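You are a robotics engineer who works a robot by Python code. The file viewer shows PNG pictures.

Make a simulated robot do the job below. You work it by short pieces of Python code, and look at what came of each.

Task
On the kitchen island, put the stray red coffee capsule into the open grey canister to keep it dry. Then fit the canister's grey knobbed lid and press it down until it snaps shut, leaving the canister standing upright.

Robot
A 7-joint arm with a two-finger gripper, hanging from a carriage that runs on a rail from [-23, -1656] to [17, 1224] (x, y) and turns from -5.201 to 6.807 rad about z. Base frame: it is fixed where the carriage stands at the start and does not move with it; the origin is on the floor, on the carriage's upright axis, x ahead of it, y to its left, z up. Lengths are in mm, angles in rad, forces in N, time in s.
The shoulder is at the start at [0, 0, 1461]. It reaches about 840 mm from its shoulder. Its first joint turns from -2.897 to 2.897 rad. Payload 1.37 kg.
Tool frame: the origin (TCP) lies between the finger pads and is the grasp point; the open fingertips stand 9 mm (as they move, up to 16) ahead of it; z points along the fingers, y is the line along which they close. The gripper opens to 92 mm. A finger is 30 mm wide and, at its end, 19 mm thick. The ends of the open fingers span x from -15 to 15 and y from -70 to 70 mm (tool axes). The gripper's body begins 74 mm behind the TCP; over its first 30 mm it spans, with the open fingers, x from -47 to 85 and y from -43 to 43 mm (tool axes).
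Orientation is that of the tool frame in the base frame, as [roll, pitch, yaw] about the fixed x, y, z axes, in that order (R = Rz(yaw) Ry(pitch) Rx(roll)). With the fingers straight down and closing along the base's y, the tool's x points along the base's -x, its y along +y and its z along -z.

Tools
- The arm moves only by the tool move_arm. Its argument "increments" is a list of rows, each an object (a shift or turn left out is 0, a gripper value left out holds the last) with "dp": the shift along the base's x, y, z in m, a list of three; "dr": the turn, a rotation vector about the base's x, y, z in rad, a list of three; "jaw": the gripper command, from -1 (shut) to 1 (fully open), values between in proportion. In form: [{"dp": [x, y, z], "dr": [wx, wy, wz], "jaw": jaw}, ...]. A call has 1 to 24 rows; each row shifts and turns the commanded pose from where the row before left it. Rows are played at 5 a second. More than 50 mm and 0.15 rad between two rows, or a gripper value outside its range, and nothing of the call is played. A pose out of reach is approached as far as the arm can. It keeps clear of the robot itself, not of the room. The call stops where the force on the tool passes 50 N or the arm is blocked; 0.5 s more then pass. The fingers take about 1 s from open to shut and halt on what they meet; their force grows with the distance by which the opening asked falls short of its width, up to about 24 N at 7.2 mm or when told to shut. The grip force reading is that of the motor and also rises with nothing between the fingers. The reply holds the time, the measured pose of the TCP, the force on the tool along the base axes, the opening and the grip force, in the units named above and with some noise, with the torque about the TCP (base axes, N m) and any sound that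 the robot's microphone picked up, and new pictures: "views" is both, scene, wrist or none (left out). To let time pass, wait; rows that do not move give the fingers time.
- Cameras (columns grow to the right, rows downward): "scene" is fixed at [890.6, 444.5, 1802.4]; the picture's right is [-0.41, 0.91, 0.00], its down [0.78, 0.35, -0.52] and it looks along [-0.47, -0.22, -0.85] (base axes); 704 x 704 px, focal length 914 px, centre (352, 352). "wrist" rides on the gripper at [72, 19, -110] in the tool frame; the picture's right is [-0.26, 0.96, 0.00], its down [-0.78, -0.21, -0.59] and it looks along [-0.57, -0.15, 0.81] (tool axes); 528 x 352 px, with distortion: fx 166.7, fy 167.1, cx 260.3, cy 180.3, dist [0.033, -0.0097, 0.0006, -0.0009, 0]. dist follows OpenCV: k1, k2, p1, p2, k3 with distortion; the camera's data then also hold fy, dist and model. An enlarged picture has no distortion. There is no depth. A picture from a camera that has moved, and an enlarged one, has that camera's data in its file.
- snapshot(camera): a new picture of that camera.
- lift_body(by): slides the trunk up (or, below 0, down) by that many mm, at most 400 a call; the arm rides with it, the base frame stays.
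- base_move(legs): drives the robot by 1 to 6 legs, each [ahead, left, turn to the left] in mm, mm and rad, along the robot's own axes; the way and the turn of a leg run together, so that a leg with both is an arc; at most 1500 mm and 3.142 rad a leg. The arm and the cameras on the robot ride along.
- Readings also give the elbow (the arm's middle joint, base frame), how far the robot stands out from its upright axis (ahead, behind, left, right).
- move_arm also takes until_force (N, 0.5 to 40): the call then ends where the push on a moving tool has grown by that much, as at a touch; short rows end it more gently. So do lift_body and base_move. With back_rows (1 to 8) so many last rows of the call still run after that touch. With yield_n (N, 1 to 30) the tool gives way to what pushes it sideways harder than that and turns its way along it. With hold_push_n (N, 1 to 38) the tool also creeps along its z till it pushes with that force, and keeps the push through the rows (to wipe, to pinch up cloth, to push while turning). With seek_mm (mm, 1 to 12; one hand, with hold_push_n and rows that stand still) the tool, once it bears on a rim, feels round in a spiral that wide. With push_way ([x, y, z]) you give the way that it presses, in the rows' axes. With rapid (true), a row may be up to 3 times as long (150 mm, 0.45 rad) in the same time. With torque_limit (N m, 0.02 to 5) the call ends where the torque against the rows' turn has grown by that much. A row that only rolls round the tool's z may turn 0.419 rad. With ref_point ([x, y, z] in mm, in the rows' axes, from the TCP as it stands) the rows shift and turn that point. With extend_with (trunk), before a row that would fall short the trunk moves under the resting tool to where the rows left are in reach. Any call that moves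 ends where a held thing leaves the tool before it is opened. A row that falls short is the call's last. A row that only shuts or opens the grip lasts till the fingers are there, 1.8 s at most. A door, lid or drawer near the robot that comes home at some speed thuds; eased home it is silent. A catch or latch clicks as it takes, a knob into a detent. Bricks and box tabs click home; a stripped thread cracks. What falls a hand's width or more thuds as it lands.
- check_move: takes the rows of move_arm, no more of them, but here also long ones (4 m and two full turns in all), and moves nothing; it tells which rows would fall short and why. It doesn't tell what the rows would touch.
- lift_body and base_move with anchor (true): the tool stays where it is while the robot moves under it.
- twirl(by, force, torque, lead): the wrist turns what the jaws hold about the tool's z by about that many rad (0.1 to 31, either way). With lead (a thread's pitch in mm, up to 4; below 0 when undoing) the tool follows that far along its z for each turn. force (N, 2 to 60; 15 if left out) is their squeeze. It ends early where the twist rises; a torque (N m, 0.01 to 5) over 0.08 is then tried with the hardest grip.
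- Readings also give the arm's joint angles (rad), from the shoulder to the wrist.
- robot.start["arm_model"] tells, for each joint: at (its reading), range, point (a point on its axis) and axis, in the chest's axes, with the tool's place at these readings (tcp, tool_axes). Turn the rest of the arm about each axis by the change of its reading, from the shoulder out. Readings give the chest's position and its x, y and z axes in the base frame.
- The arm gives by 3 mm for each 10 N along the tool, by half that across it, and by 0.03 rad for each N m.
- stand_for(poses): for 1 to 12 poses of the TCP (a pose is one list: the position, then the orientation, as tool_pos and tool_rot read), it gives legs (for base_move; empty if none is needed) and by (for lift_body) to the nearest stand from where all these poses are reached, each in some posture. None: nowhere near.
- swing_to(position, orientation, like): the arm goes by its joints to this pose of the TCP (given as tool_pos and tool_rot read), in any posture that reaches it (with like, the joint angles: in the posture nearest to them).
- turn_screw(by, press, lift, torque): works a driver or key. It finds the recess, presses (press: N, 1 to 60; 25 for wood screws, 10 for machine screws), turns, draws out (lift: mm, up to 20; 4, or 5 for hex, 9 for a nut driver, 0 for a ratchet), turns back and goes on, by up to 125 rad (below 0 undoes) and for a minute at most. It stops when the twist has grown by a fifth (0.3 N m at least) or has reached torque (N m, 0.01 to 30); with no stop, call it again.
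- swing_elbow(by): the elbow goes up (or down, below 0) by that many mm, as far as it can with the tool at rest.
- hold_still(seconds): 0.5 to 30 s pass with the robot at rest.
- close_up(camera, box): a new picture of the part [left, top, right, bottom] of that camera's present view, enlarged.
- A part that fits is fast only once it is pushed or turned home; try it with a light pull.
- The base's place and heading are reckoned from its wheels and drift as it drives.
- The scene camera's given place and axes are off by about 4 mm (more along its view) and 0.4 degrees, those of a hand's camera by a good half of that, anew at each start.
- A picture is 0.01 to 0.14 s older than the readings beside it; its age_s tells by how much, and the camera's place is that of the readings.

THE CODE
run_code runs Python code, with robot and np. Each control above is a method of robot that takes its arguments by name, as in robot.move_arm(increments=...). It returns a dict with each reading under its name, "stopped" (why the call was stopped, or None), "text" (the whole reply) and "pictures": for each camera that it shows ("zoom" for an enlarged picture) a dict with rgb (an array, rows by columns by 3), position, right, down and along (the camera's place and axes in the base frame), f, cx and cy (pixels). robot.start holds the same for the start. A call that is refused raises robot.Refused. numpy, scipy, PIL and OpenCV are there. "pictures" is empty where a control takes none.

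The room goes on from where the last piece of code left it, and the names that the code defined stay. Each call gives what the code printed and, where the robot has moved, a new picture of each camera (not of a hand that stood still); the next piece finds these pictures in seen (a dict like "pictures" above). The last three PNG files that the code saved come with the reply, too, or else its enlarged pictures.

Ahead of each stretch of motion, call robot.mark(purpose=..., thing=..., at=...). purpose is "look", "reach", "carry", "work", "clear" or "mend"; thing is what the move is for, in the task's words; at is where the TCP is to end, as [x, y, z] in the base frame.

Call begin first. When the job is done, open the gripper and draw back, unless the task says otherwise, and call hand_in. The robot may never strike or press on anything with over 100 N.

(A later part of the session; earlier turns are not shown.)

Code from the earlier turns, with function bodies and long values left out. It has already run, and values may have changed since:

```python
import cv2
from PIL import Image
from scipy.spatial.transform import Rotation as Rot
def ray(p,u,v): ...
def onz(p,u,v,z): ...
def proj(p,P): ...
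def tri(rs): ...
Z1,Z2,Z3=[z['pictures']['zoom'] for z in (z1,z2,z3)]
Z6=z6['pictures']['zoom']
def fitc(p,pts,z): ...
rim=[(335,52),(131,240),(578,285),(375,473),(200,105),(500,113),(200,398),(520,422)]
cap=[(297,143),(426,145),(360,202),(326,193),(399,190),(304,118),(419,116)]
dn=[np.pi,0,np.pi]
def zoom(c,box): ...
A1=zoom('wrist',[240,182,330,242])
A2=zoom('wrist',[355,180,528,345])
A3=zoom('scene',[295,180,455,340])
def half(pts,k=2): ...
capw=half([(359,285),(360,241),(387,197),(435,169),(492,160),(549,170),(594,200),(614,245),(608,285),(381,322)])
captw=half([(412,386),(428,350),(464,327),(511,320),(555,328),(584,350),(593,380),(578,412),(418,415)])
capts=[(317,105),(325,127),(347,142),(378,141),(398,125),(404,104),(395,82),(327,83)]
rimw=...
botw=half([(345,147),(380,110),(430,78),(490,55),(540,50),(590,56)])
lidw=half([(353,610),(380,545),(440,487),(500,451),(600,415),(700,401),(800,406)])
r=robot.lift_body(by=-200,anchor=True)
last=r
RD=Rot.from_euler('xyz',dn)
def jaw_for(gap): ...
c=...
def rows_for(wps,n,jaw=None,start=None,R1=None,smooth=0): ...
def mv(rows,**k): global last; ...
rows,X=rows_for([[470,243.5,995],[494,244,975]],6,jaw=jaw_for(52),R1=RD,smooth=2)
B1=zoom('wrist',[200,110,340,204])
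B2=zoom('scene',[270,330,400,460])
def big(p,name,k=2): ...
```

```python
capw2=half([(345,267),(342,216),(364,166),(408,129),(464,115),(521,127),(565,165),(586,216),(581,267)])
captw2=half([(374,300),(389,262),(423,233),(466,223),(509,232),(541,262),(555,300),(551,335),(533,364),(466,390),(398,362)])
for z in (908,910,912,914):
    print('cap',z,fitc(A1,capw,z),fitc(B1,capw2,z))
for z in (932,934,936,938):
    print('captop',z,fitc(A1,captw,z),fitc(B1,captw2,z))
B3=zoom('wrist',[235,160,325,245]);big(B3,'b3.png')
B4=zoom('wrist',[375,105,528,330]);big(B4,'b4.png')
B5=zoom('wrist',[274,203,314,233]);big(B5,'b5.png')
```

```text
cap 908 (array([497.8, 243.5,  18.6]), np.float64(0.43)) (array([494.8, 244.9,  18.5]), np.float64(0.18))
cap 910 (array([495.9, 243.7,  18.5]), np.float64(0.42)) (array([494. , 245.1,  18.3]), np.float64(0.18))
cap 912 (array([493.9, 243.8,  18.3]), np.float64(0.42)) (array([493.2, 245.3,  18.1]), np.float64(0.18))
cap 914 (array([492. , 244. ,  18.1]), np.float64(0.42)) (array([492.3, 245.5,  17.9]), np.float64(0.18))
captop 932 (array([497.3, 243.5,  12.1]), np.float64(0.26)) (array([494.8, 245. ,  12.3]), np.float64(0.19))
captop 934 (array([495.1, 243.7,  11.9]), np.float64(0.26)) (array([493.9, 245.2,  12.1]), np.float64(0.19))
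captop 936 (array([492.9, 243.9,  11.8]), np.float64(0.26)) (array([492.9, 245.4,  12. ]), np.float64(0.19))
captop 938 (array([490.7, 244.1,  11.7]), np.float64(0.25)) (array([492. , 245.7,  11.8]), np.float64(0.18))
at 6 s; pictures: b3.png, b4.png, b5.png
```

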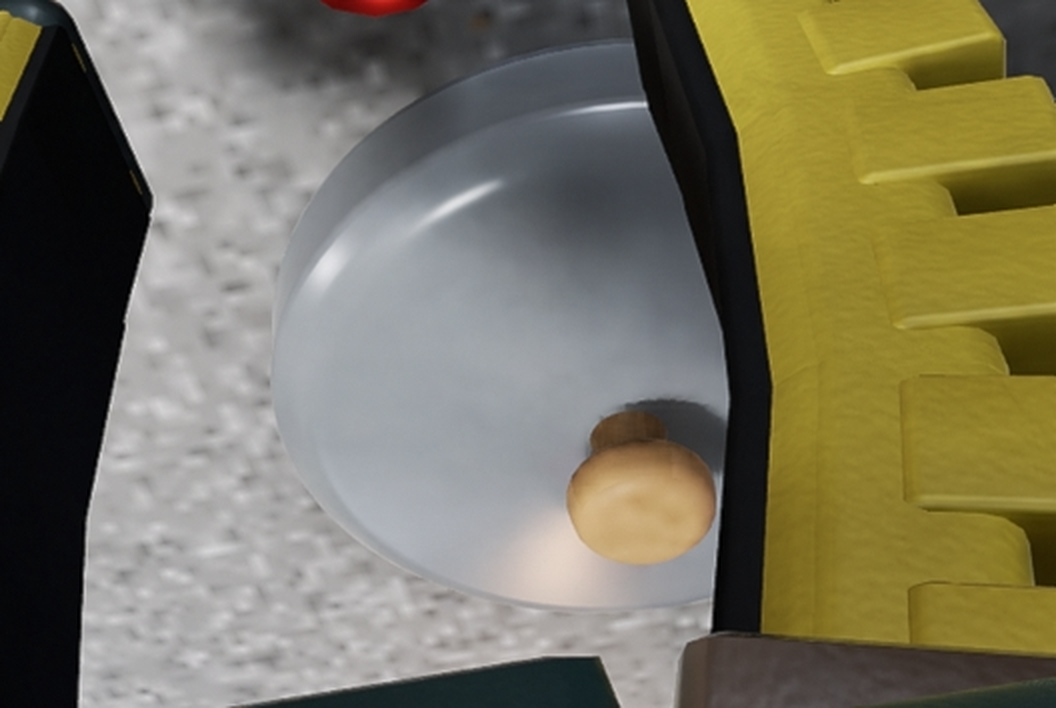

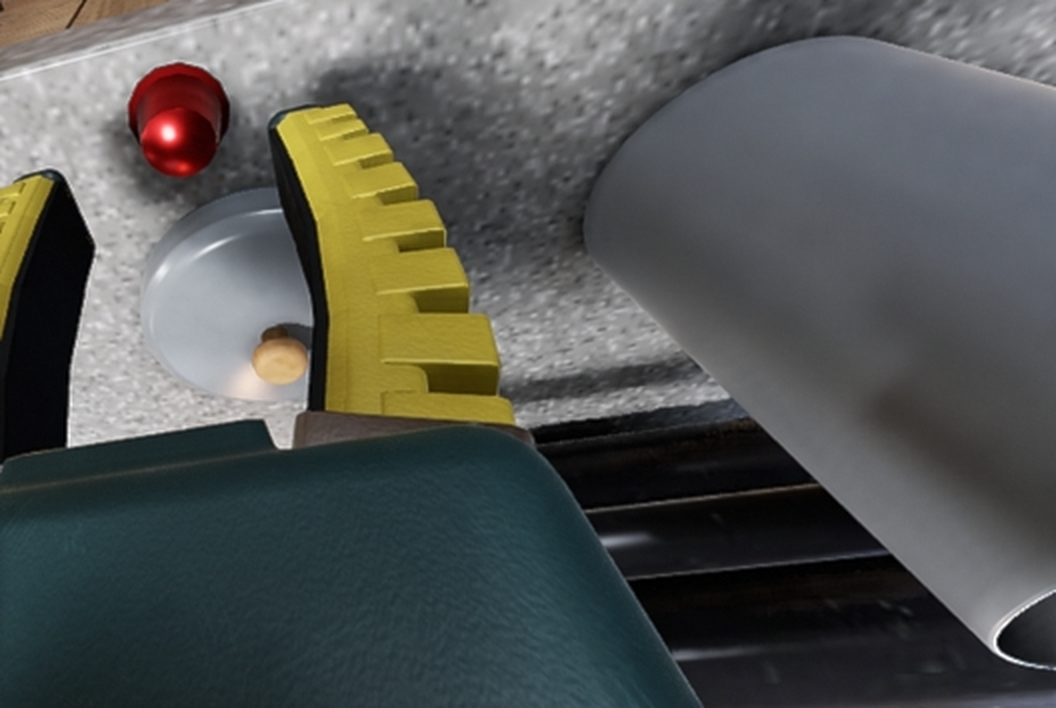

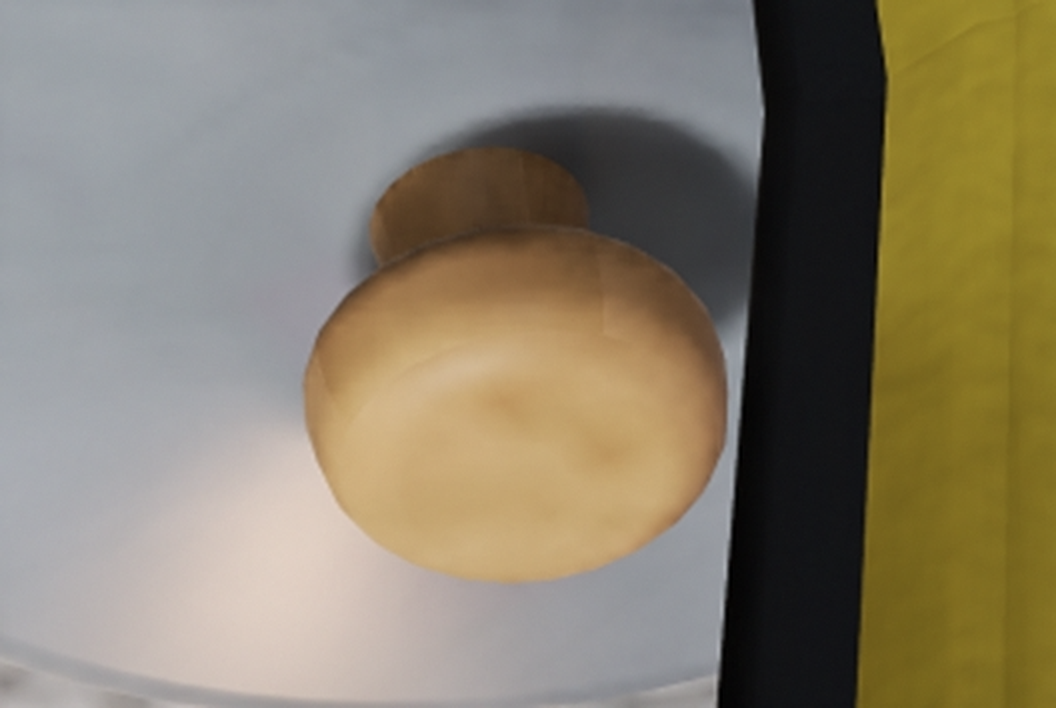

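```python
def tool2base(q,r=None):
    r=r or last
    return np.array(r['tool_pos'])+Rot.from_euler('xyz',r['tool_rot']).apply(q)
def draw(p,pts,name,k=2,col=(0,255,0)):
    im=cv2.resize(np.ascontiguousarray(p['rgb']),None,fx=k,fy=k,interpolation=cv2.INTER_CUBIC)
    for u,v in proj(p,pts): cv2.circle(im,(int(round(u*k)),int(round(v*k))),2,col,-1)
    Image.fromarray(im).save(name)
q=[[x,y,z] for x in (-15,0,15) for y in (-26.4,26.4) for z in (0,14)]+[[0,0,0]]
draw(B1,tool2base(np.array(q,float)),'b1.png')
# near-side pad edges, on the plane tool x=+14
def onplane(p,u,v,n,P0):
    o,d=ray(p,u,v);return o+d*((P0-o)@n)/(d@n)
def base2tool(P,r=None):
    r=r or last
    return Rot.from_euler('xyz',r['tool_rot']).inv().apply(np.array(P)-np.array(r['tool_pos']))
n=Rot.from_euler('xyz',last['tool_rot']).apply([1,0,0])
for u,v in half([(166,401),(697,270),(62,655),(793,500),(96,403),(764,238)]):
    print(base2tool(onplane(B1,u,v,n,tool2base([15,0,0]))).round(1))
lidw2=half([(625,39),(550,47),(480,70),(420,98),(370,135),(320,188)])
neck=half([(371,225),(385,190),(420,163),(480,148),(530,153),(570,176),(588,212)])
kn=half([(304,390),(727,400)])
for z in (910,912,914): print('lid',z,fitc(B3,lidw2,z),fitc(A1,lidw,z))
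for z in (932,934,936,938,940): print('neck',z,fitc(B5,neck,z))
for z in (948,950,952,954): print('knob',z,onz(B5,516/2,404/2,z).round(1),np.linalg.norm(onz(B5,*kn[0],z)-onz(B5,*kn[1],z)))
```

```text
[ 15.  -25.8   1.2]
[15.  29.6  1.3]
[ 15.  -26.8 -37.8]
[ 15.   30.5 -38.1]
[ 15.  -34.5   4.7]
[15.  36.8  4.6]
lid 910 (array([586.5, 261. ,  55.7]), np.float64(0.19)) (array([586.7, 258.9,  54.6]), np.float64(0.13))
lid 912 (array([584.6, 261.1,  55. ]), np.float64(0.19)) (array([583.9, 259. ,  54. ]), np.float64(0.13))
lid 914 (array([582.7, 261.1,  54.4]), np.float64(0.18)) (array([581. , 259. ,  53.5]), np.float64(0.12))
neck 932 (array([591.4, 260.7,   6.1]), np.float64(0.06))
neck 934 (array([589.2, 260.7,   6. ]), np.float64(0.06))
neck 936 (array([587. , 260.8,   5.9]), np.float64(0.06))
neck 938 (array([584.8, 260.8,   5.8]), np.float64(0.06))
neck 940 (array([582.6, 260.8,   5.8]), np.float64(0.06))
knob 948 [587.8 260.8 948. ] 22.20074965479695
knob 950 [585.4 260.8 950. ] 21.881544052283736
knob 952 [583.  260.9 952. ] 21.562338449770493
knob 954 [580.6 260.9 954. ] 21.24313284725719
at 6 s; pictures: b1.png
```

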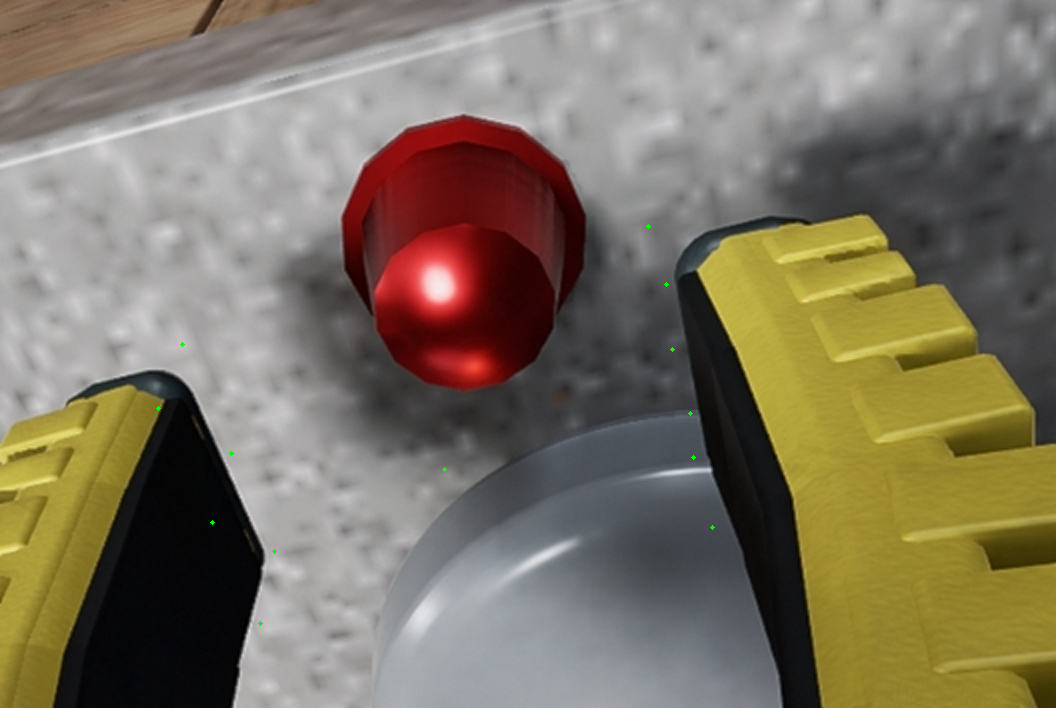

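```python
robot.mark(purpose='reach',thing='red coffee capsule',at=[492.5,243.5,931])
last=robot.lift_body(by=-43.5);print(last['text'])
if abs(last['contact_force'][2])<4:
    mv([{'jaw':jaw_for(20)}])
C1=zoom('wrist',[205,140,345,234]);big(C1,'c1.png')
C2=zoom('scene',[270,340,400,470]);big(C2,'c2.png',1)
```

```text
clock: 7.5
tool_pos: [492.4, 244.0, 933.1]
tool_rot: [-3.141, -0.001, -3.141]
contact_force: [-0.2, -0.4, -0.1]
torque: [0.03, -0.03, -0.01]
finger_gap: 52.8
finger_force: 2.1
joint angles: [0.04, 0.459, 0.26, 1.026, 0.0, -1.745, -0.04]
elbow: [202.1, 316.2, 1138.9]
trunk travel left (down, up): [-573.0, 87.0]
robot x, y, heading: [2.2, 324.5, 0.0]
stands out: [535.0, 94.0, 127.0, 127.0]
chest position: [4.7, 322.6, 1373.0]
chest axes: [[1.0, 0.0, 0.0], [0.0, 1.0, 0.0], [0.0, 0.0, 1.0]]
clock: 8.7
tool_pos: [492.6, 244.2, 931.8]
tool_rot: [-3.141, -0.001, -3.141]
contact_force: [-0.1, 0.3, 0.2]
mean force: [-0.23, 0.23, 0.32]
torque: [0.02, 0.0, -0.04]
finger_gap: 22.7
finger_force: 7.1
joint angles: [0.04, 0.459, 0.26, 1.025, 0.0, -1.744, -0.04]
elbow: [202.7, 316.8, 1141.1]
joints allow a turn about the tool's z of: [2.967, -2.967]
trunk travel left (down, up): [-573.0, 87.0]
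robot x, y, heading: [2.2, 324.5, 0.0]
stands out: [535.0, 94.0, 127.0, 122.0]
chest position: [4.7, 322.6, 1373.0]
chest axes: [[1.0, 0.0, 0.0], [0.0, 1.0, 0.0], [0.0, 0.0, 1.0]]
at 9 s; pictures: scene, wrist, c1.png, c2.png
```

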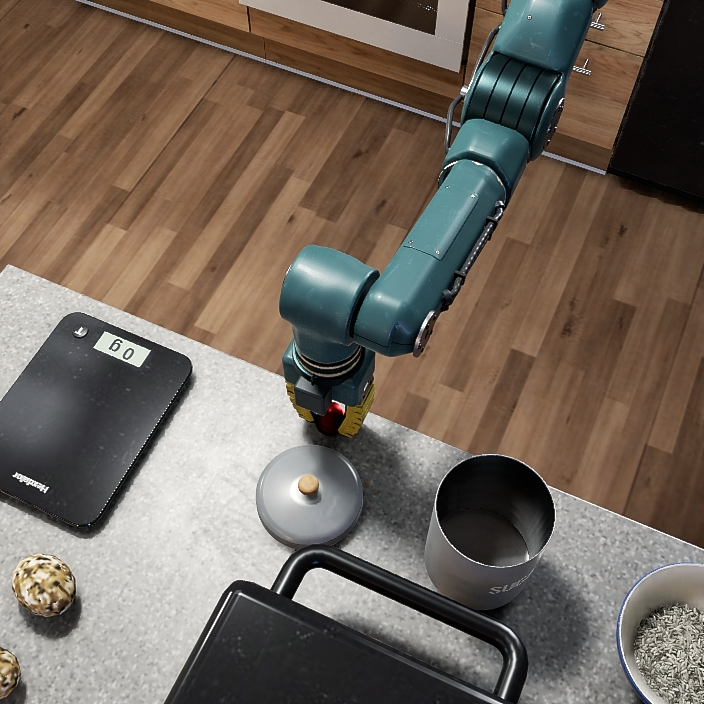

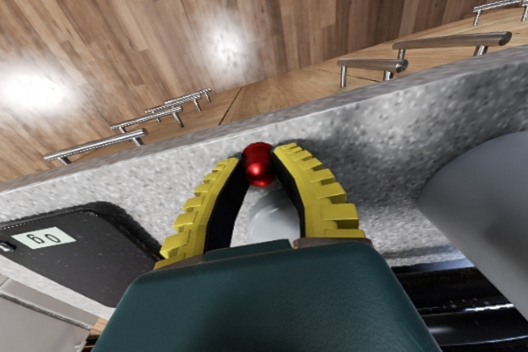

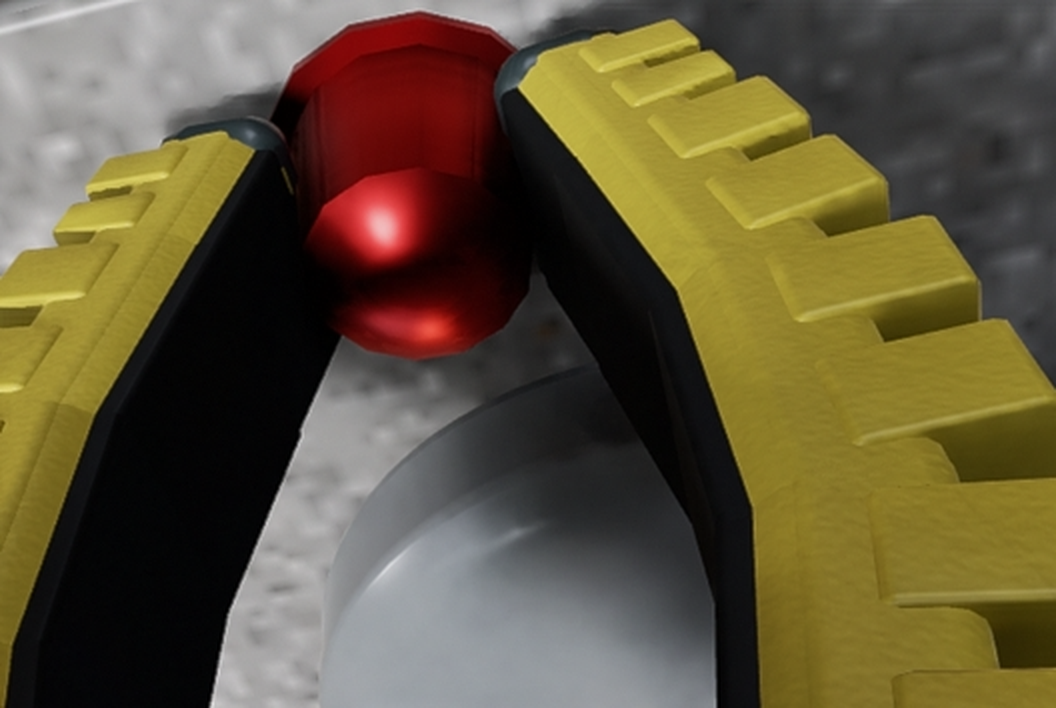

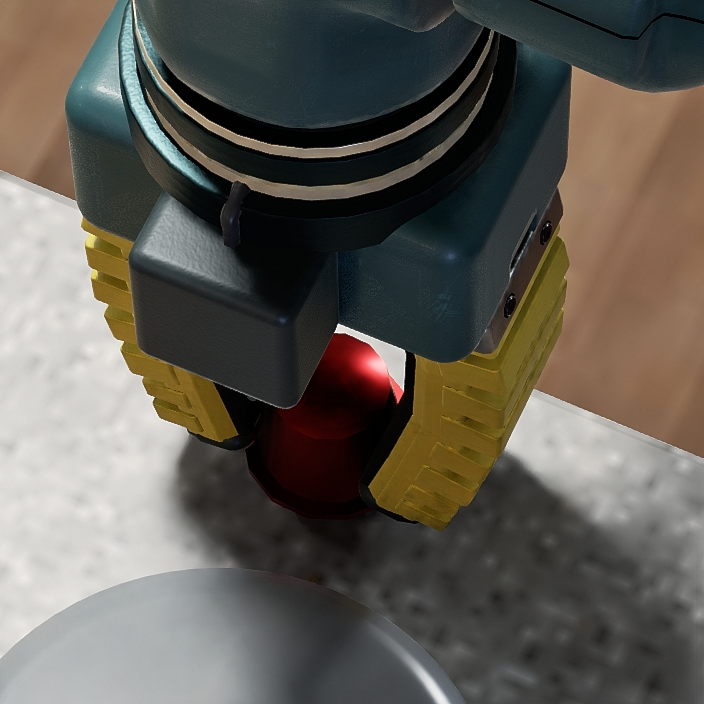

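```python
C3=zoom('wrist',[140,125,390,290]);big(C3,'c3.png')
n=Rot.from_euler('xyz',last['tool_rot']).apply([1,0,0])
for u,v in half([(580,50),(612,85),(650,120),(707,184),(767,252),(826,352),(872,490),(877,598),(186,145),(152,193),(115,243),(70,310),(520,88),(254,150),(678,292),(103,406),(752,508)]):
    print((u*2,v*2),base2tool(onplane(C1,u,v,n,tool2base([15,0,0]))).round(1),base2tool(onplane(C1,u,v,n,tool2base([13,0,0]))).round(1))
```

```text
(580.0, 50.0) [15.  19.8  6. ] [13.  19.9 10.2]
(612.0, 85.0) [15.  21.9 -2.8] [13.  22.1  1. ]
(650.0, 120.0) [ 15.   24.3 -10.9] [13.  24.5 -7.3]
(707.0, 184.0) [ 15.  27. -23.] [ 13.   27.3 -19.9]
(767.0, 252.0) [ 15.   29.4 -33.6] [ 13.   29.7 -30.9]
(826.0, 352.0) [ 15.   30.4 -45.7] [ 13.   30.9 -43.4]
(872.0, 490.0) [ 15.   29.8 -58. ] [ 13.   30.2 -56.2]
(877.0, 598.0) [ 15.   27.9 -65.5] [ 13.   28.3 -63.9]
(186.0, 145.0) [ 15.  -21.9   6.7] [ 13.  -23.3  10.9]
(152.0, 193.0) [ 15.  -24.1  -2. ] [ 13.  -25.6   1.9]
(115.0, 243.0) [ 15.  -26.4 -10.1] [ 13.  -28.   -6.5]
(70.0, 310.0) [ 15.  -28.6 -19.9] [ 13.  -30.3 -16.7]
(520.0, 88.0) [15.  13.4  1.1] [13.  13.3  5.1]
(254.0, 150.0) [ 15.  -13.8   1.8] [ 13.  -15.    5.8]
(678.0, 292.0) [ 15.   22.5 -36.1] [ 13.   22.6 -33.4]
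(103.0, 406.0) [ 15.  -22.3 -34.8] [ 13.  -23.7 -32.1]
(752.0, 508.0) [ 15.   23.1 -57.7] [ 13.   23.3 -55.8]
at 9 s; pictures: c3.png
```

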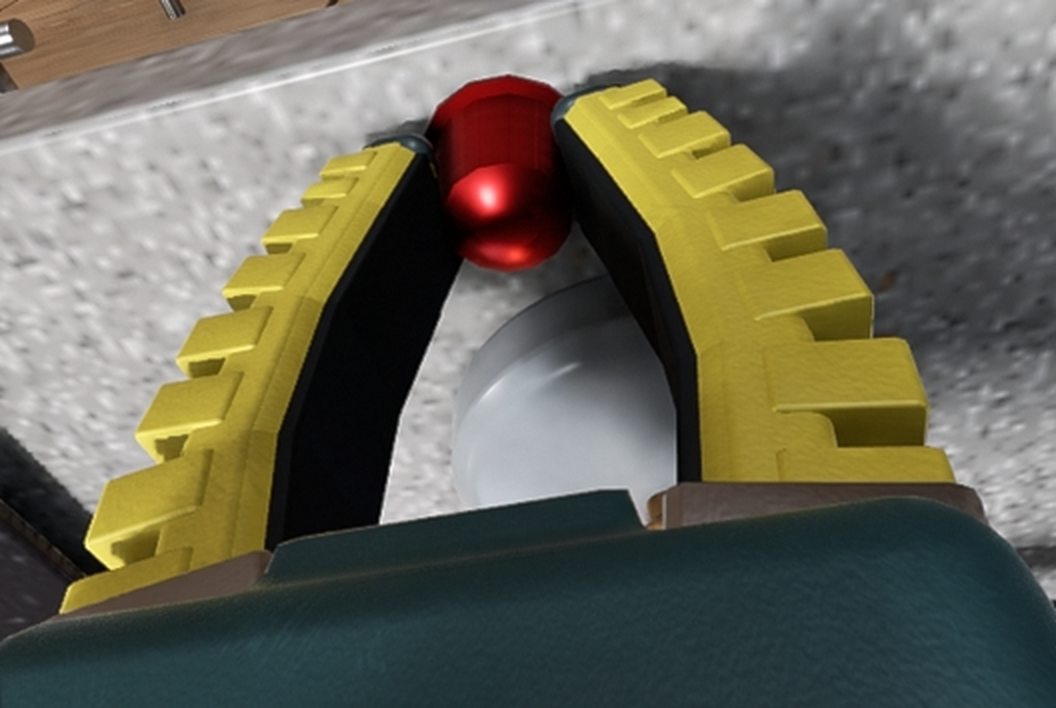

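```python
for u,v in half([(655,79),(705,112),(745,145),(803,190),(873,295),(906,338),(927,405),(945,447),(955,482),(332,160),(280,210),(222,293),(176,360),(135,432),(85,540),(60,610)]):
    print((u*2,v*2),base2tool(onplane(C3,u,v,n,tool2base([15,0,0]))).round(1),base2tool(onplane(C3,u,v,n,tool2base([13,0,0]))).round(1))
rows,X=rows_for([[494,248,1060],[520,310,1098],[574.5,442,1090]],13,jaw=jaw_for(17),R1=RD,smooth=2)
print(X.round(0))
print(robot.check_move(increments=rows)['text'])
botw2=half([(584,232),(592,190),(620,147),(670,100),(730,63),(790,42),(840,36),(880,42)])
for z in (910,912,914): print('bot',z,fitc(B4,botw2,z),fitc(A2,botw,z))
```

```text
(655.0, 79.0) [15.  29.8  7.5] [13.  30.2 11.7]
(705.0, 112.0) [15.  34.9 -8.2] [13.  35.5 -4.6]
(745.0, 145.0) [ 15.   37.9 -20.3] [ 13.   38.6 -17.1]
(803.0, 190.0) [ 15.   41.4 -33.7] [ 13.   42.3 -31. ]
(873.0, 295.0) [ 15.   41.8 -53.9] [ 13.   42.6 -51.9]
(906.0, 338.0) [ 15.   42.2 -60.3] [ 13.   43.1 -58.6]
(927.0, 405.0) [ 15.   40.6 -68.1] [ 13.   41.4 -66.6]
(945.0, 447.0) [ 15.   40.1 -72.4] [ 13.   40.9 -71.1]
(955.0, 482.0) [ 15.   39.3 -75.6] [ 13.   40.1 -74.4]
(332.0, 160.0) [ 15.  -30.8   7.3] [ 13.  -32.5  11.5]
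(280.0, 210.0) [ 15.  -37.4  -6.9] [ 13.  -39.4  -3.2]
(222.0, 293.0) [ 15.  -41.1 -27.8] [ 13.  -43.2 -24.9]
(176.0, 360.0) [ 15.  -43.2 -41. ] [ 13.  -45.4 -38.6]
(135.0, 432.0) [ 15.  -43.8 -53. ] [ 13.  -46.1 -50.9]
(85.0, 540.0) [ 15.  -43.  -67.3] [ 13.  -45.2 -65.7]
(60.0, 610.0) [ 15.  -41.7 -74.7] [ 13.  -43.8 -73.5]
[[ 493.  244.  932.]
 [ 493.  245.  945.]
 [ 493.  245.  964.]
 [ 493.  246.  989.]
 [ 494.  248. 1018.]
 [ 497.  255. 1049.]
 [ 505.  273. 1075.]
 [ 517.  302. 1089.]
 [ 529.  333. 1094.]
 [ 542.  363. 1094.]
 [ 553.  389. 1093.]
 [ 562.  412. 1092.]
 [ 570.  430. 1091.]
 [ 574.  442. 1090.]]
every row is in reach
bot 910 (array([575.9, 444.7,  53.4]), np.float64(0.26)) (array([577. , 442.8,  52.8]), np.float64(0.7))
bot 912 (array([574.1, 442.7,  52.8]), np.float64(0.26)) (array([574.3, 441. ,  52.3]), np.float64(0.69))
bot 914 (array([572.4, 440.6,  52.2]), np.float64(0.25)) (array([571.5, 439.2,  51.8]), np.float64(0.68))
at 9 s; pictures: scene, wrist
```

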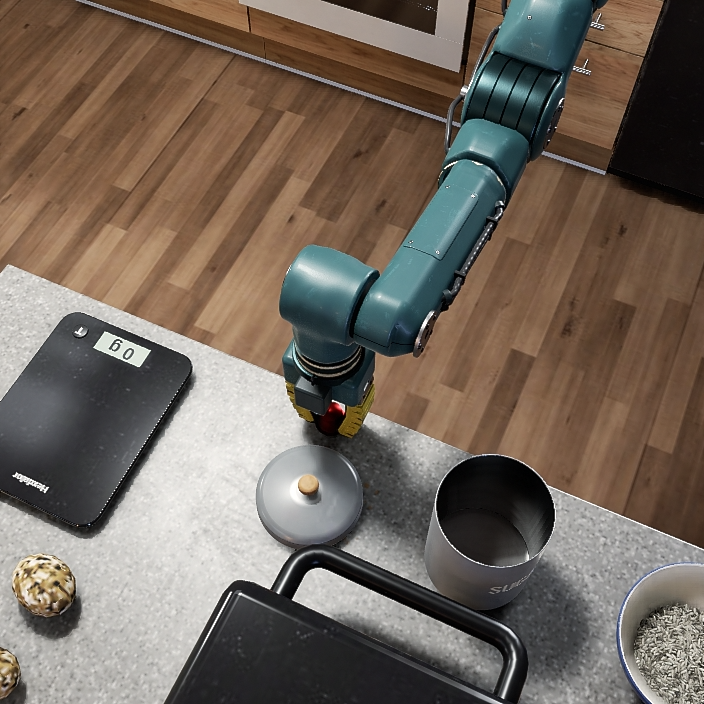

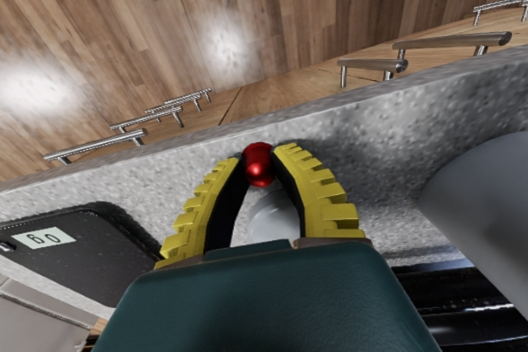

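```python
robot.mark(purpose='carry',thing='red coffee capsule',at=[574.5,442,985])
rows,X=rows_for([[494,248,1060],[520,310,1098],[574.5,442,1086]],12,jaw=jaw_for(17),R1=RD,smooth=2)
mv(rows)
D1=zoom('wrist',[165,85,365,235]);big(D1,'d1.png')
D2=zoom('scene',[400,400,600,600]);big(D2,'d2.png',1)
```

```text
clock: 10.9
tool_pos: [544.4, 364.2, 1093.0]
tool_rot: [-3.141, 0.004, -3.141]
contact_force: [0.0, -0.4, 0.1]
torque: [-0.03, -0.01, 0.01]
finger_gap: 17.4
finger_force: 2.6
joint angles: [-0.188, 0.66, 0.595, 0.714, -0.002, -1.967, 0.188]
elbow: [255.4, 370.8, 1237.2]
joints allow a turn about the tool's z of: [2.793, -3.142]
trunk travel left (down, up): [-572.0, 88.0]
robot x, y, heading: [2.2, 324.5, 0.0]
stands out: [586.0, 94.0, 142.0, 94.0]
chest position: [4.7, 322.5, 1373.0]
chest axes: [[1.0, -0.0001, -0.0001], [0.0001, 1.0, -0.0001], [0.0001, 0.0001, 1.0]]
heard: thud
stopped in row 9: the held thing left the tool; the commanded pose is now the measured one
at 11 s; pictures: scene, wrist, d1.png, d2.png
```

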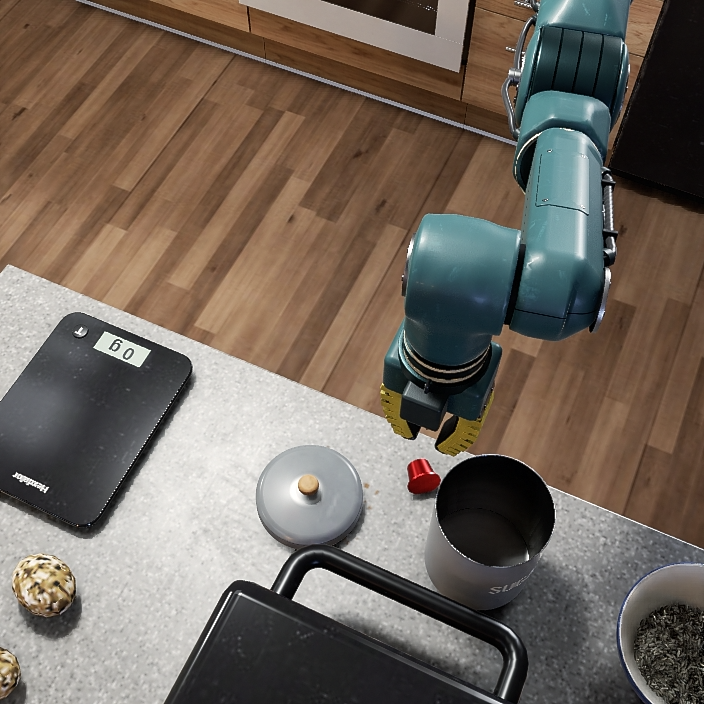

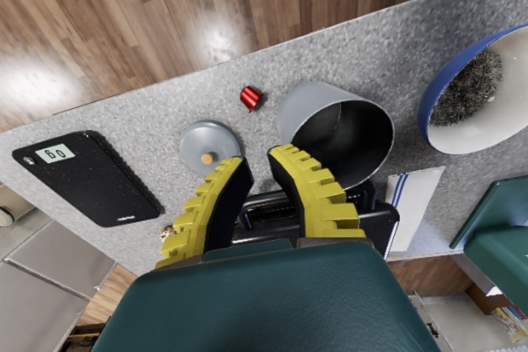

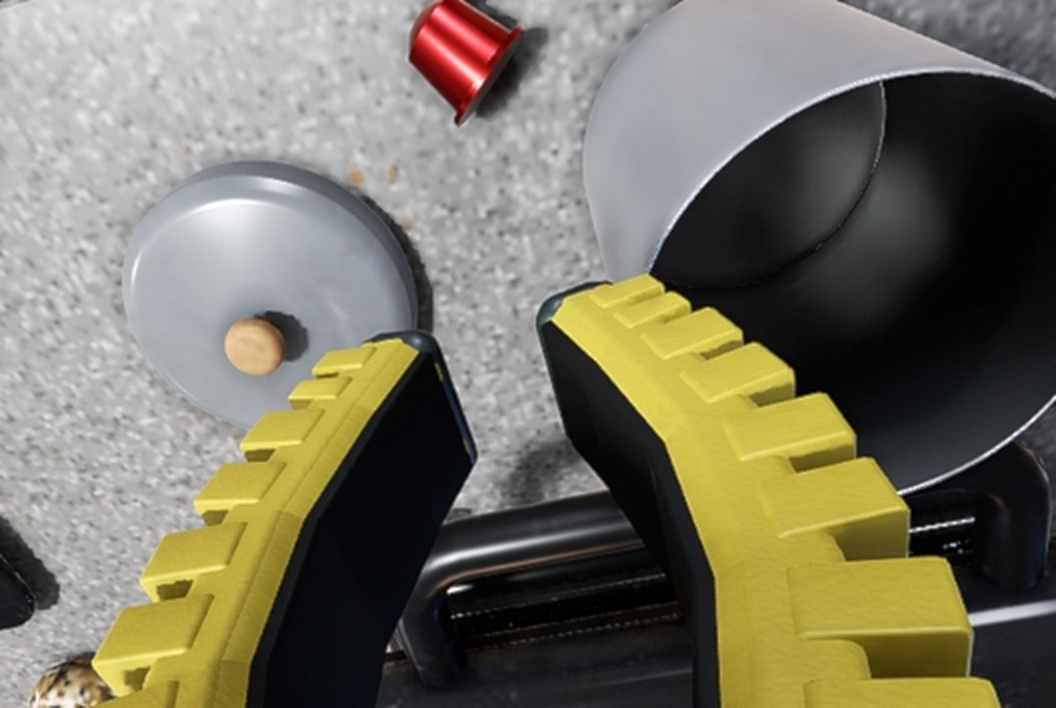

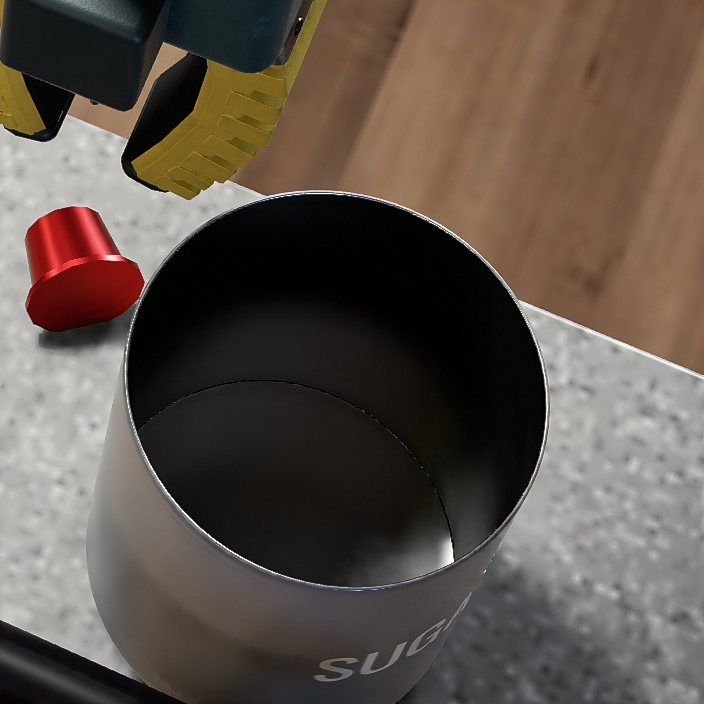

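```python
E1=zoom('wrist',[221,78,281,118]);big(E1,'e1.png')
E2=zoom('scene',[383,437,463,517]);big(E2,'e2.png',1)
E3=zoom('wrist',[270,75,410,195]);big(E3,'e3.png')
print(robot.snapshot(camera='scene')['text'])
```

```text
taken
at 11 s; pictures: e1.png, e2.png, e3.png
```

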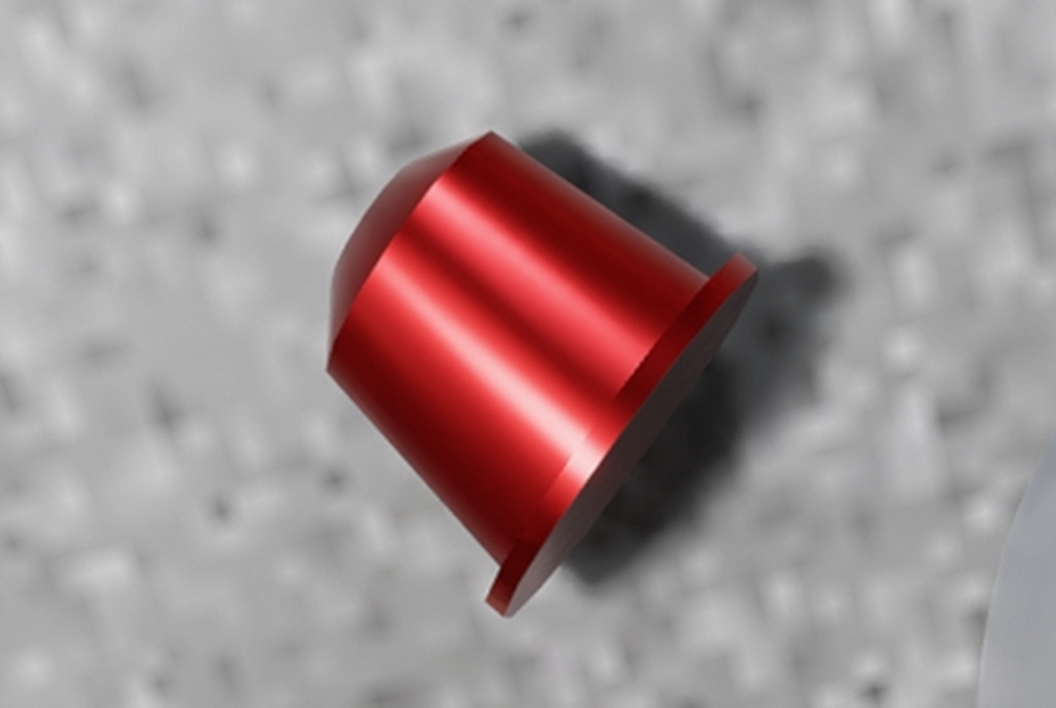

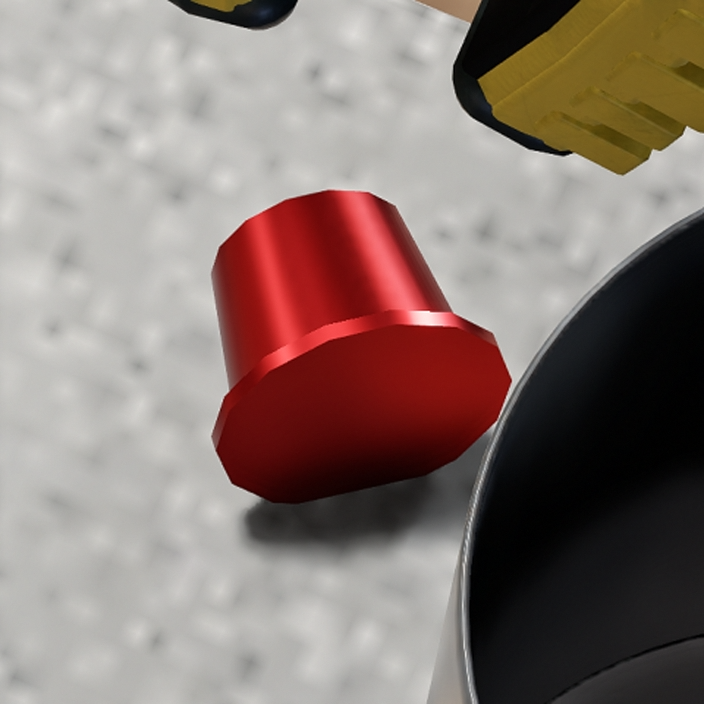

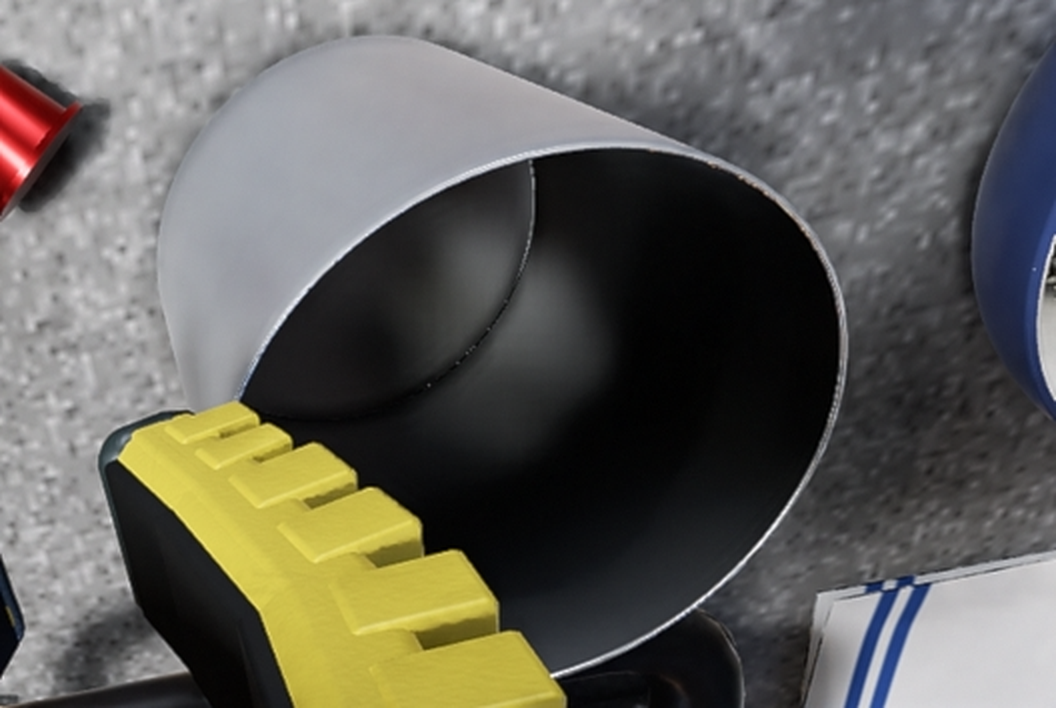

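```python
f1=onz(E1,750/2,260/2,929);f2=onz(E1,495/2,610/2,929)
t1=onz(E1,492/2,130/2,923.5);t2=onz(E1,327/2,370/2,923.5)
F=(f1+f2)/2;T=(t1+t2)/2
print('flange',F.round(1),np.linalg.norm(f1-f2),'top',T.round(1),np.linalg.norm(t1-t2),'len',np.linalg.norm(F-T))
print('axis yaw',np.degrees(np.arctan2(*(F-T)[1::-1])),np.degrees(np.arctan2(*(f1-f2)[1::-1]))-90)
s1=onz(E2,214,447,929);s2=onz(E2,511,380,929);print('scene flange face',((s1+s2)/2+[7.5,7,0]).round(1))
print('earlier',onz(D1,520/2,28/2,929),onz(D1,458/2,123/2,929),f1,f2)
rimw3=half([(243,396),(270,337),(320,273),(400,212),(470,175),(530,155),(620,146),(700,157),(780,200),(825,260),(843,335),(832,430),(790,508),(720,586),(640,640),(560,674)])
for z in (1042,1044,1046,1048): print('rim',z,fitc(E3,rimw3,z),fitc(A2,rimw,z))
botw3=half([(158,250),(170,185),(205,125),(260,73),(320,44),(380,35)])
for z in (910,912,914): print('bot',z,fitc(E3,botw3,z))
print('knob',tri([ray(D1,255/2,346/2),ray(B5,516/2,404/2)]))
# handle of the press
for z in (1000,1020,1040): print(z,onz(D1,520/2,535/2,z).round(0),(onz(Z6,450,456,z)+[8,7,0]).round(0))
```

```text
flange [525.4 364.2 929. ] 35.930214898749334 top [507.5 350.6 923.5] 23.746786434748984 len 23.200559568793235
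axis yaw 37.216918819737664 36.175036919741586
scene flange face [527.3 364.8 929. ]
earlier [512.72492971 378.91675123 929.        ] [534.42976459 352.16019772 929.        ] [514.83080736 378.69245859 929.        ] [536.03876146 349.68895836 929.        ]
rim 1042 (array([575.4, 443. ,  53.5]), np.float64(0.47)) (array([592.2, 452.3,  57.1]), np.float64(1.3))
rim 1044 (array([574.1, 442.3,  52.8]), np.float64(0.47)) (array([583.7, 446.8,  55.5]), np.float64(1.26))
rim 1046 (array([572.8, 441.6,  52.2]), np.float64(0.46)) (array([575.2, 441.3,  53.8]), np.float64(1.23))
rim 1048 (array([571.6, 440.9,  51.5]), np.float64(0.46)) (array([566.7, 435.8,  52.2]), np.float64(1.19))
bot 910 (array([573.4, 441.4,  52.7]), np.float64(0.28))
bot 912 (array([572.7, 441. ,  52.4]), np.float64(0.28))
bot 914 (array([572.1, 440.6,  52. ]), np.float64(0.28))
knob (array([583.70354642, 261.15884745, 951.02709081]), [0.4, 0.4])
1000 [ 654.  341. 1000.] [ 658.  396. 1000.]
1020 [ 636.  345. 1020.] [ 664.  397. 1020.]
1040 [ 618.  350. 1040.] [ 670.  399. 1040.]
at 11 s; pictures: none, as the robot has not moved
```

```python
CAN=np.array([573.0,441.5]);RIMZ=1046
yaw=np.radians(37);tilt=np.radians(14.5)
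a=np.array([np.cos(yaw),np.sin(yaw),0]);b=np.array([-np.sin(yaw),np.cos(yaw),0])
zt=np.sin(tilt)*a+np.array([0,0,-np.cos(tilt)]);xt=np.cross(b,zt)
RG=Rot.from_matrix(np.stack([xt,b,zt],1))
G=F-8*a;G[2]=929
PRE=G-45*zt
def box(x0,x1,y0,y1,z0,z1): return np.array([[x,y,z] for x in np.linspace(x0,x1,7) for y in np.linspace(y0,y1,9) for z in np.linspace(z0,z1,9)])
HAND=np.vstack([box(-15,15,-49,49,-74,14),box(-47,85,-43,43,-150,-74)])
def clear(p,R):
    P=p+R.apply(HAND);dr=np.linalg.norm(P[:,:2]-CAN,axis=1)-53;dz=P[:,2]-RIMZ
    return np.min(np.where((dr>0)&(dz>0),np.hypot(dr,dz),np.maximum(dr,dz)))
def report(rows):
    p=np.array(last['tool_pos']);R=Rot.from_euler('xyz',last['tool_rot'])
    for r in rows:
        p=p+np.array(r['dp'])*1000;R=Rot.from_rotvec(r['dr'])*R
        print(p.round(0),round(clear(p,R),1),round(np.linalg.norm(r['dr']),3))
rows,X=rows_for([[504,345,1085],PRE],8,jaw=jaw_for(54),R1=RG,smooth=2)
report(rows);print(G,clear(G,RG))
print(robot.check_move(increments=rows+[{'dp':(zt*0.045).tolist()}])['text'])
```

```text
[ 535.  360. 1091.] 31.4 0.049
[ 520.  353. 1087.] 28.8 0.081
[ 509.  348. 1070.] 22.5 0.102
[ 507.  348. 1046.] 24.8 0.113
[ 507.  349. 1022.] 28.2 0.113
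[ 509.  351. 1000.] 30.7 0.102
[509. 352. 983.] 29.7 0.081
[510. 353. 973.] 25.8 0.049
[519.04570033 359.37618829 929.        ] 12.544072136347552
every row is in reach
at 11 s; pictures: scene, wrist
```

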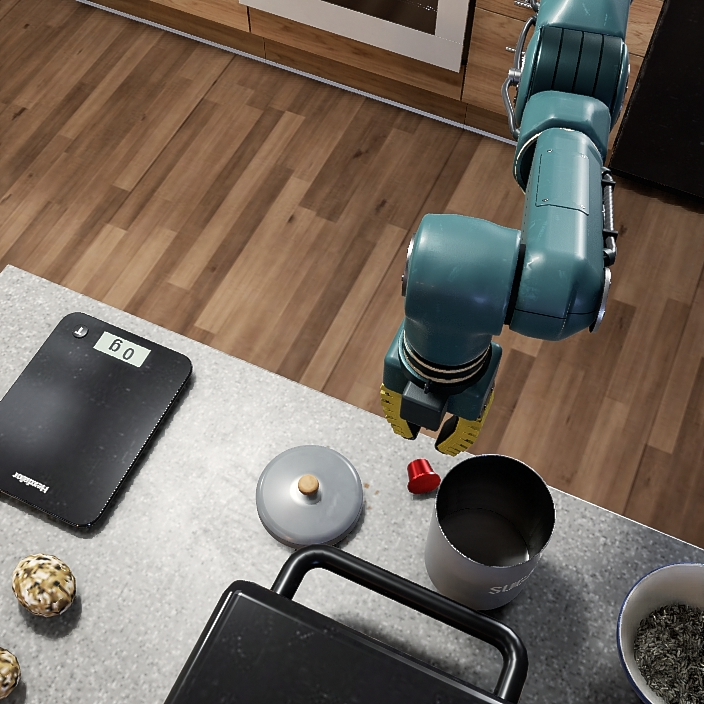

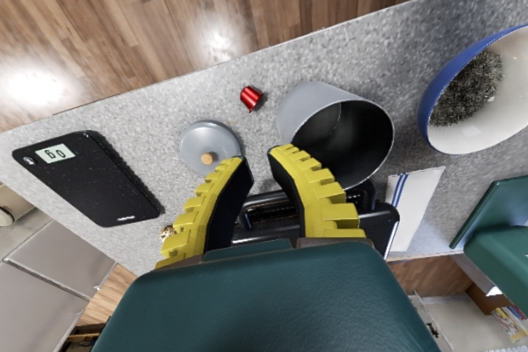

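```python
robot.mark(purpose='mend',thing='red coffee capsule',at=G.tolist())
mv(rows)
F1=zoom('wrist',[195,105,335,199]);big(F1,'f1.png')
F2=zoom('scene',[320,340,520,540]);big(F2,'f2.png',1)
```

```text
clock: 13.5
tool_pos: [509.4, 351.1, 971.9]
tool_rot: [3.138, 0.254, -2.5]
contact_force: [0.5, -0.3, -0.2]
torque: [-0.01, 0.02, -0.01]
finger_gap: 54.5
finger_force: 2.0
joint angles: [-0.117, 0.178, 0.656, 1.042, 0.129, -1.656, -0.499]
elbow: [169.0, 342.9, 1142.9]
joints allow a turn about the tool's z of: [3.491, -2.443]
trunk travel left (down, up): [-572.0, 88.0]
robot x, y, heading: [2.2, 324.5, 0.0]
stands out: [546.0, 94.0, 127.0, 94.0]
chest position: [4.8, 322.6, 1373.0]
chest axes: [[1.0, 0.0, 0.0], [0.0, 1.0, 0.0], [0.0, 0.0, 1.0]]
at 13 s; pictures: scene, wrist, f1.png, f2.png
```

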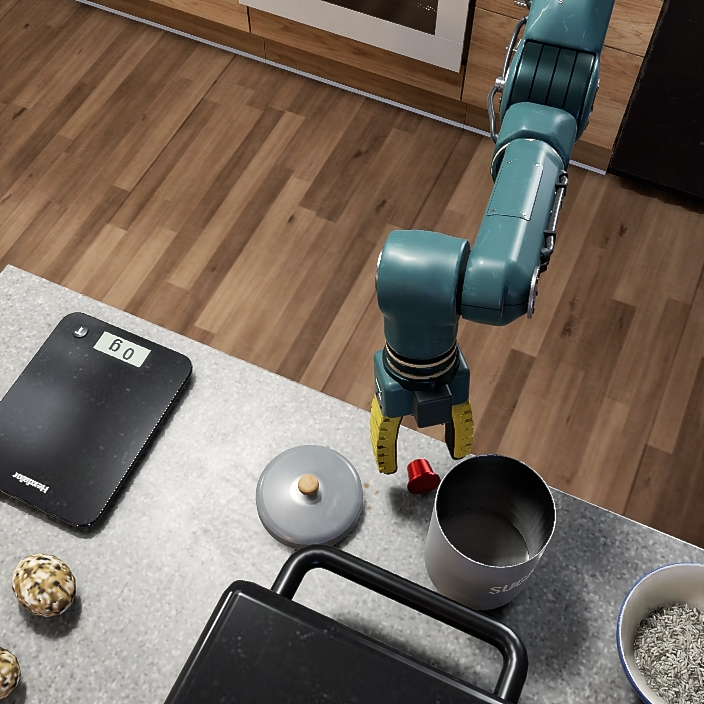

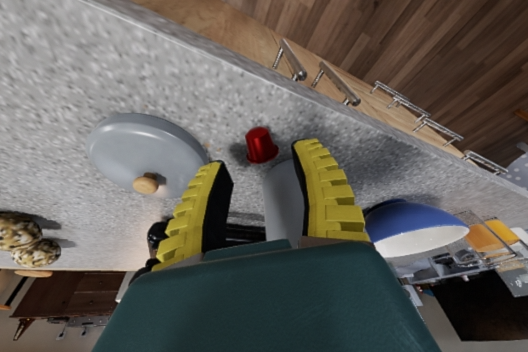

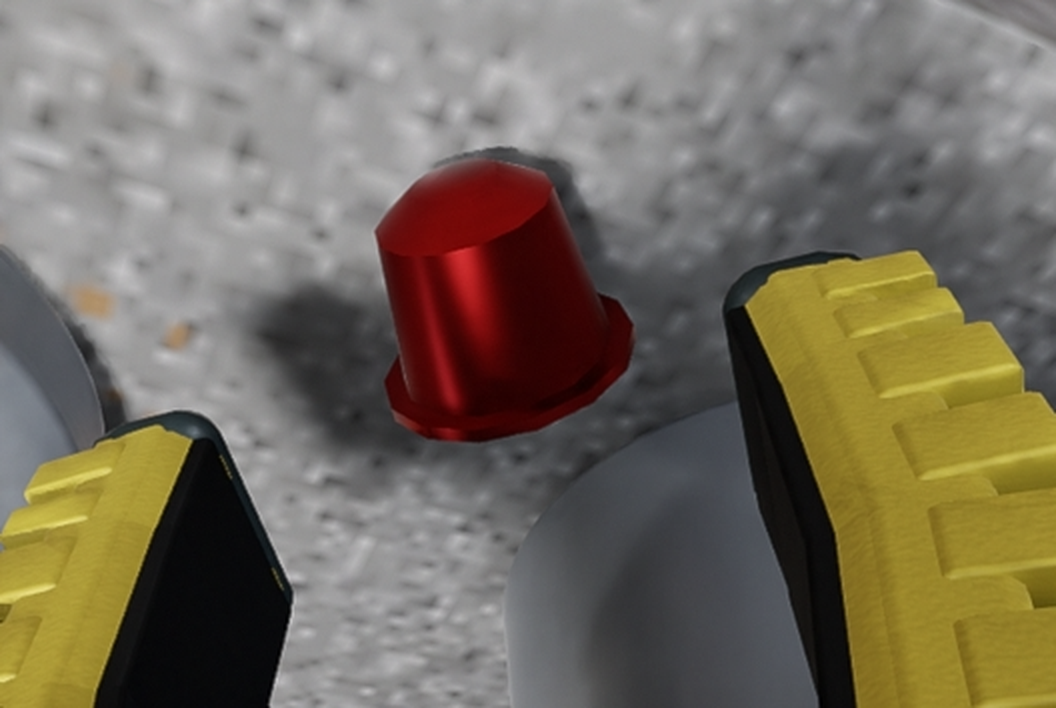

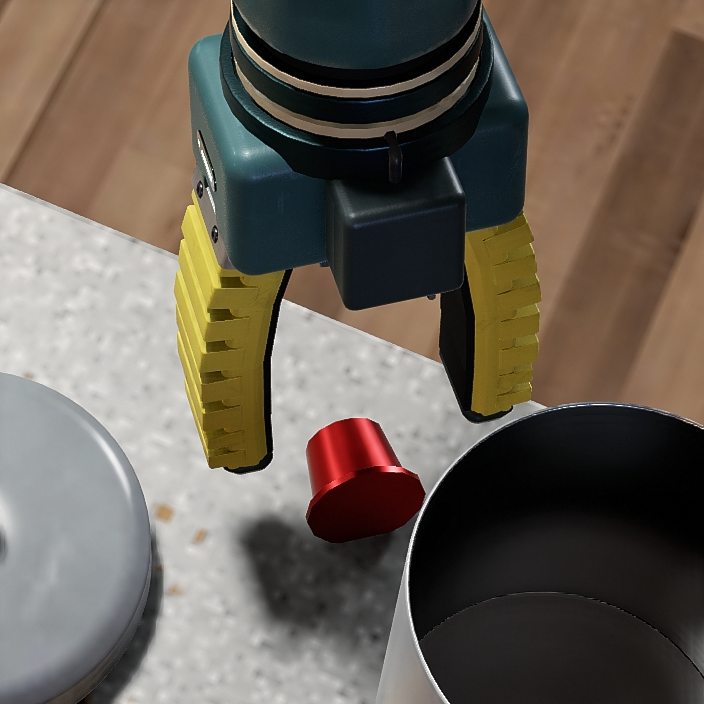

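```python
g1=onz(F1,388/2,403/2,929);g2=onz(F1,632/2,322/2,929);F_=(g1+g2)/2
print(F_,np.linalg.norm(g1-g2),base2tool(F_))
F3=zoom('wrist',[75,100,215,205]);big(F3,'f3.png')
G=(F_+F)/2-7*a-0.7*b;G[2]=928.5
print(G)
assert np.linalg.norm(F_-F)<4
robot.mark(purpose='mend',thing='red coffee capsule',at=G.tolist())
rows,X=rows_for([G],6,R1=RG)
mv(rows,until_force=4)
if last['stopped'] is None:
    mv([{'jaw':jaw_for(28)}])
G1=zoom('wrist',[195,125,335,219]);big(G1,'g1.png')
G2=zoom('scene',[360,400,490,530]);big(G2,'g2.png',1)
```

```text
[524.31585411 362.28327055 929.        ] 35.907659653729176 [-7.26466002 -0.13332668 46.20784763]
[519.70614121 358.46523949 928.5       ]
clock: 15.6
tool_pos: [518.7, 359.9, 929.6]
tool_rot: [-3.14, 0.249, -2.493]
contact_force: [-0.3, 0.4, 0.6]
torque: [0.01, 0.02, 0.0]
finger_gap: 54.5
finger_force: 2.0
joint angles: [-0.134, 0.237, 0.559, 0.942, 0.12, -1.52, -0.508]
elbow: [177.0, 344.9, 1140.2]
joints allow a turn about the tool's z of: [3.491, -2.443]
trunk travel left (down, up): [-572.0, 88.0]
robot x, y, heading: [2.2, 324.5, 0.0]
stands out: [555.0, 94.0, 127.0, 94.0]
chest position: [4.7, 322.6, 1373.0]
chest axes: [[1.0, 0.0, 0.0], [0.0, 1.0, 0.0], [0.0, 0.0, 1.0]]
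clock: 16.4
tool_pos: [518.7, 359.9, 929.7]
tool_rot: [-3.14, 0.249, -2.493]
contact_force: [-0.2, -0.1, -0.4]
mean force: [-0.19, 0.14, 0.1]
torque: [0.0, 0.01, 0.01]
finger_gap: 28.5
finger_force: 2.8
joint angles: [-0.134, 0.236, 0.559, 0.944, 0.12, -1.52, -0.508]
elbow: [177.0, 344.9, 1140.2]
joints allow a turn about the tool's z of: [3.491, -2.443]
trunk travel left (down, up): [-572.0, 88.0]
robot x, y, heading: [2.2, 324.5, 0.0]
stands out: [547.0, 94.0, 127.0, 94.0]
chest position: [4.7, 322.6, 1373.0]
chest axes: [[1.0, 0.0, 0.0], [0.0, 1.0, 0.0], [0.0, 0.0, 1.0]]
at 16 s; pictures: scene, wrist, f3.png, g1.png, g2.png
```

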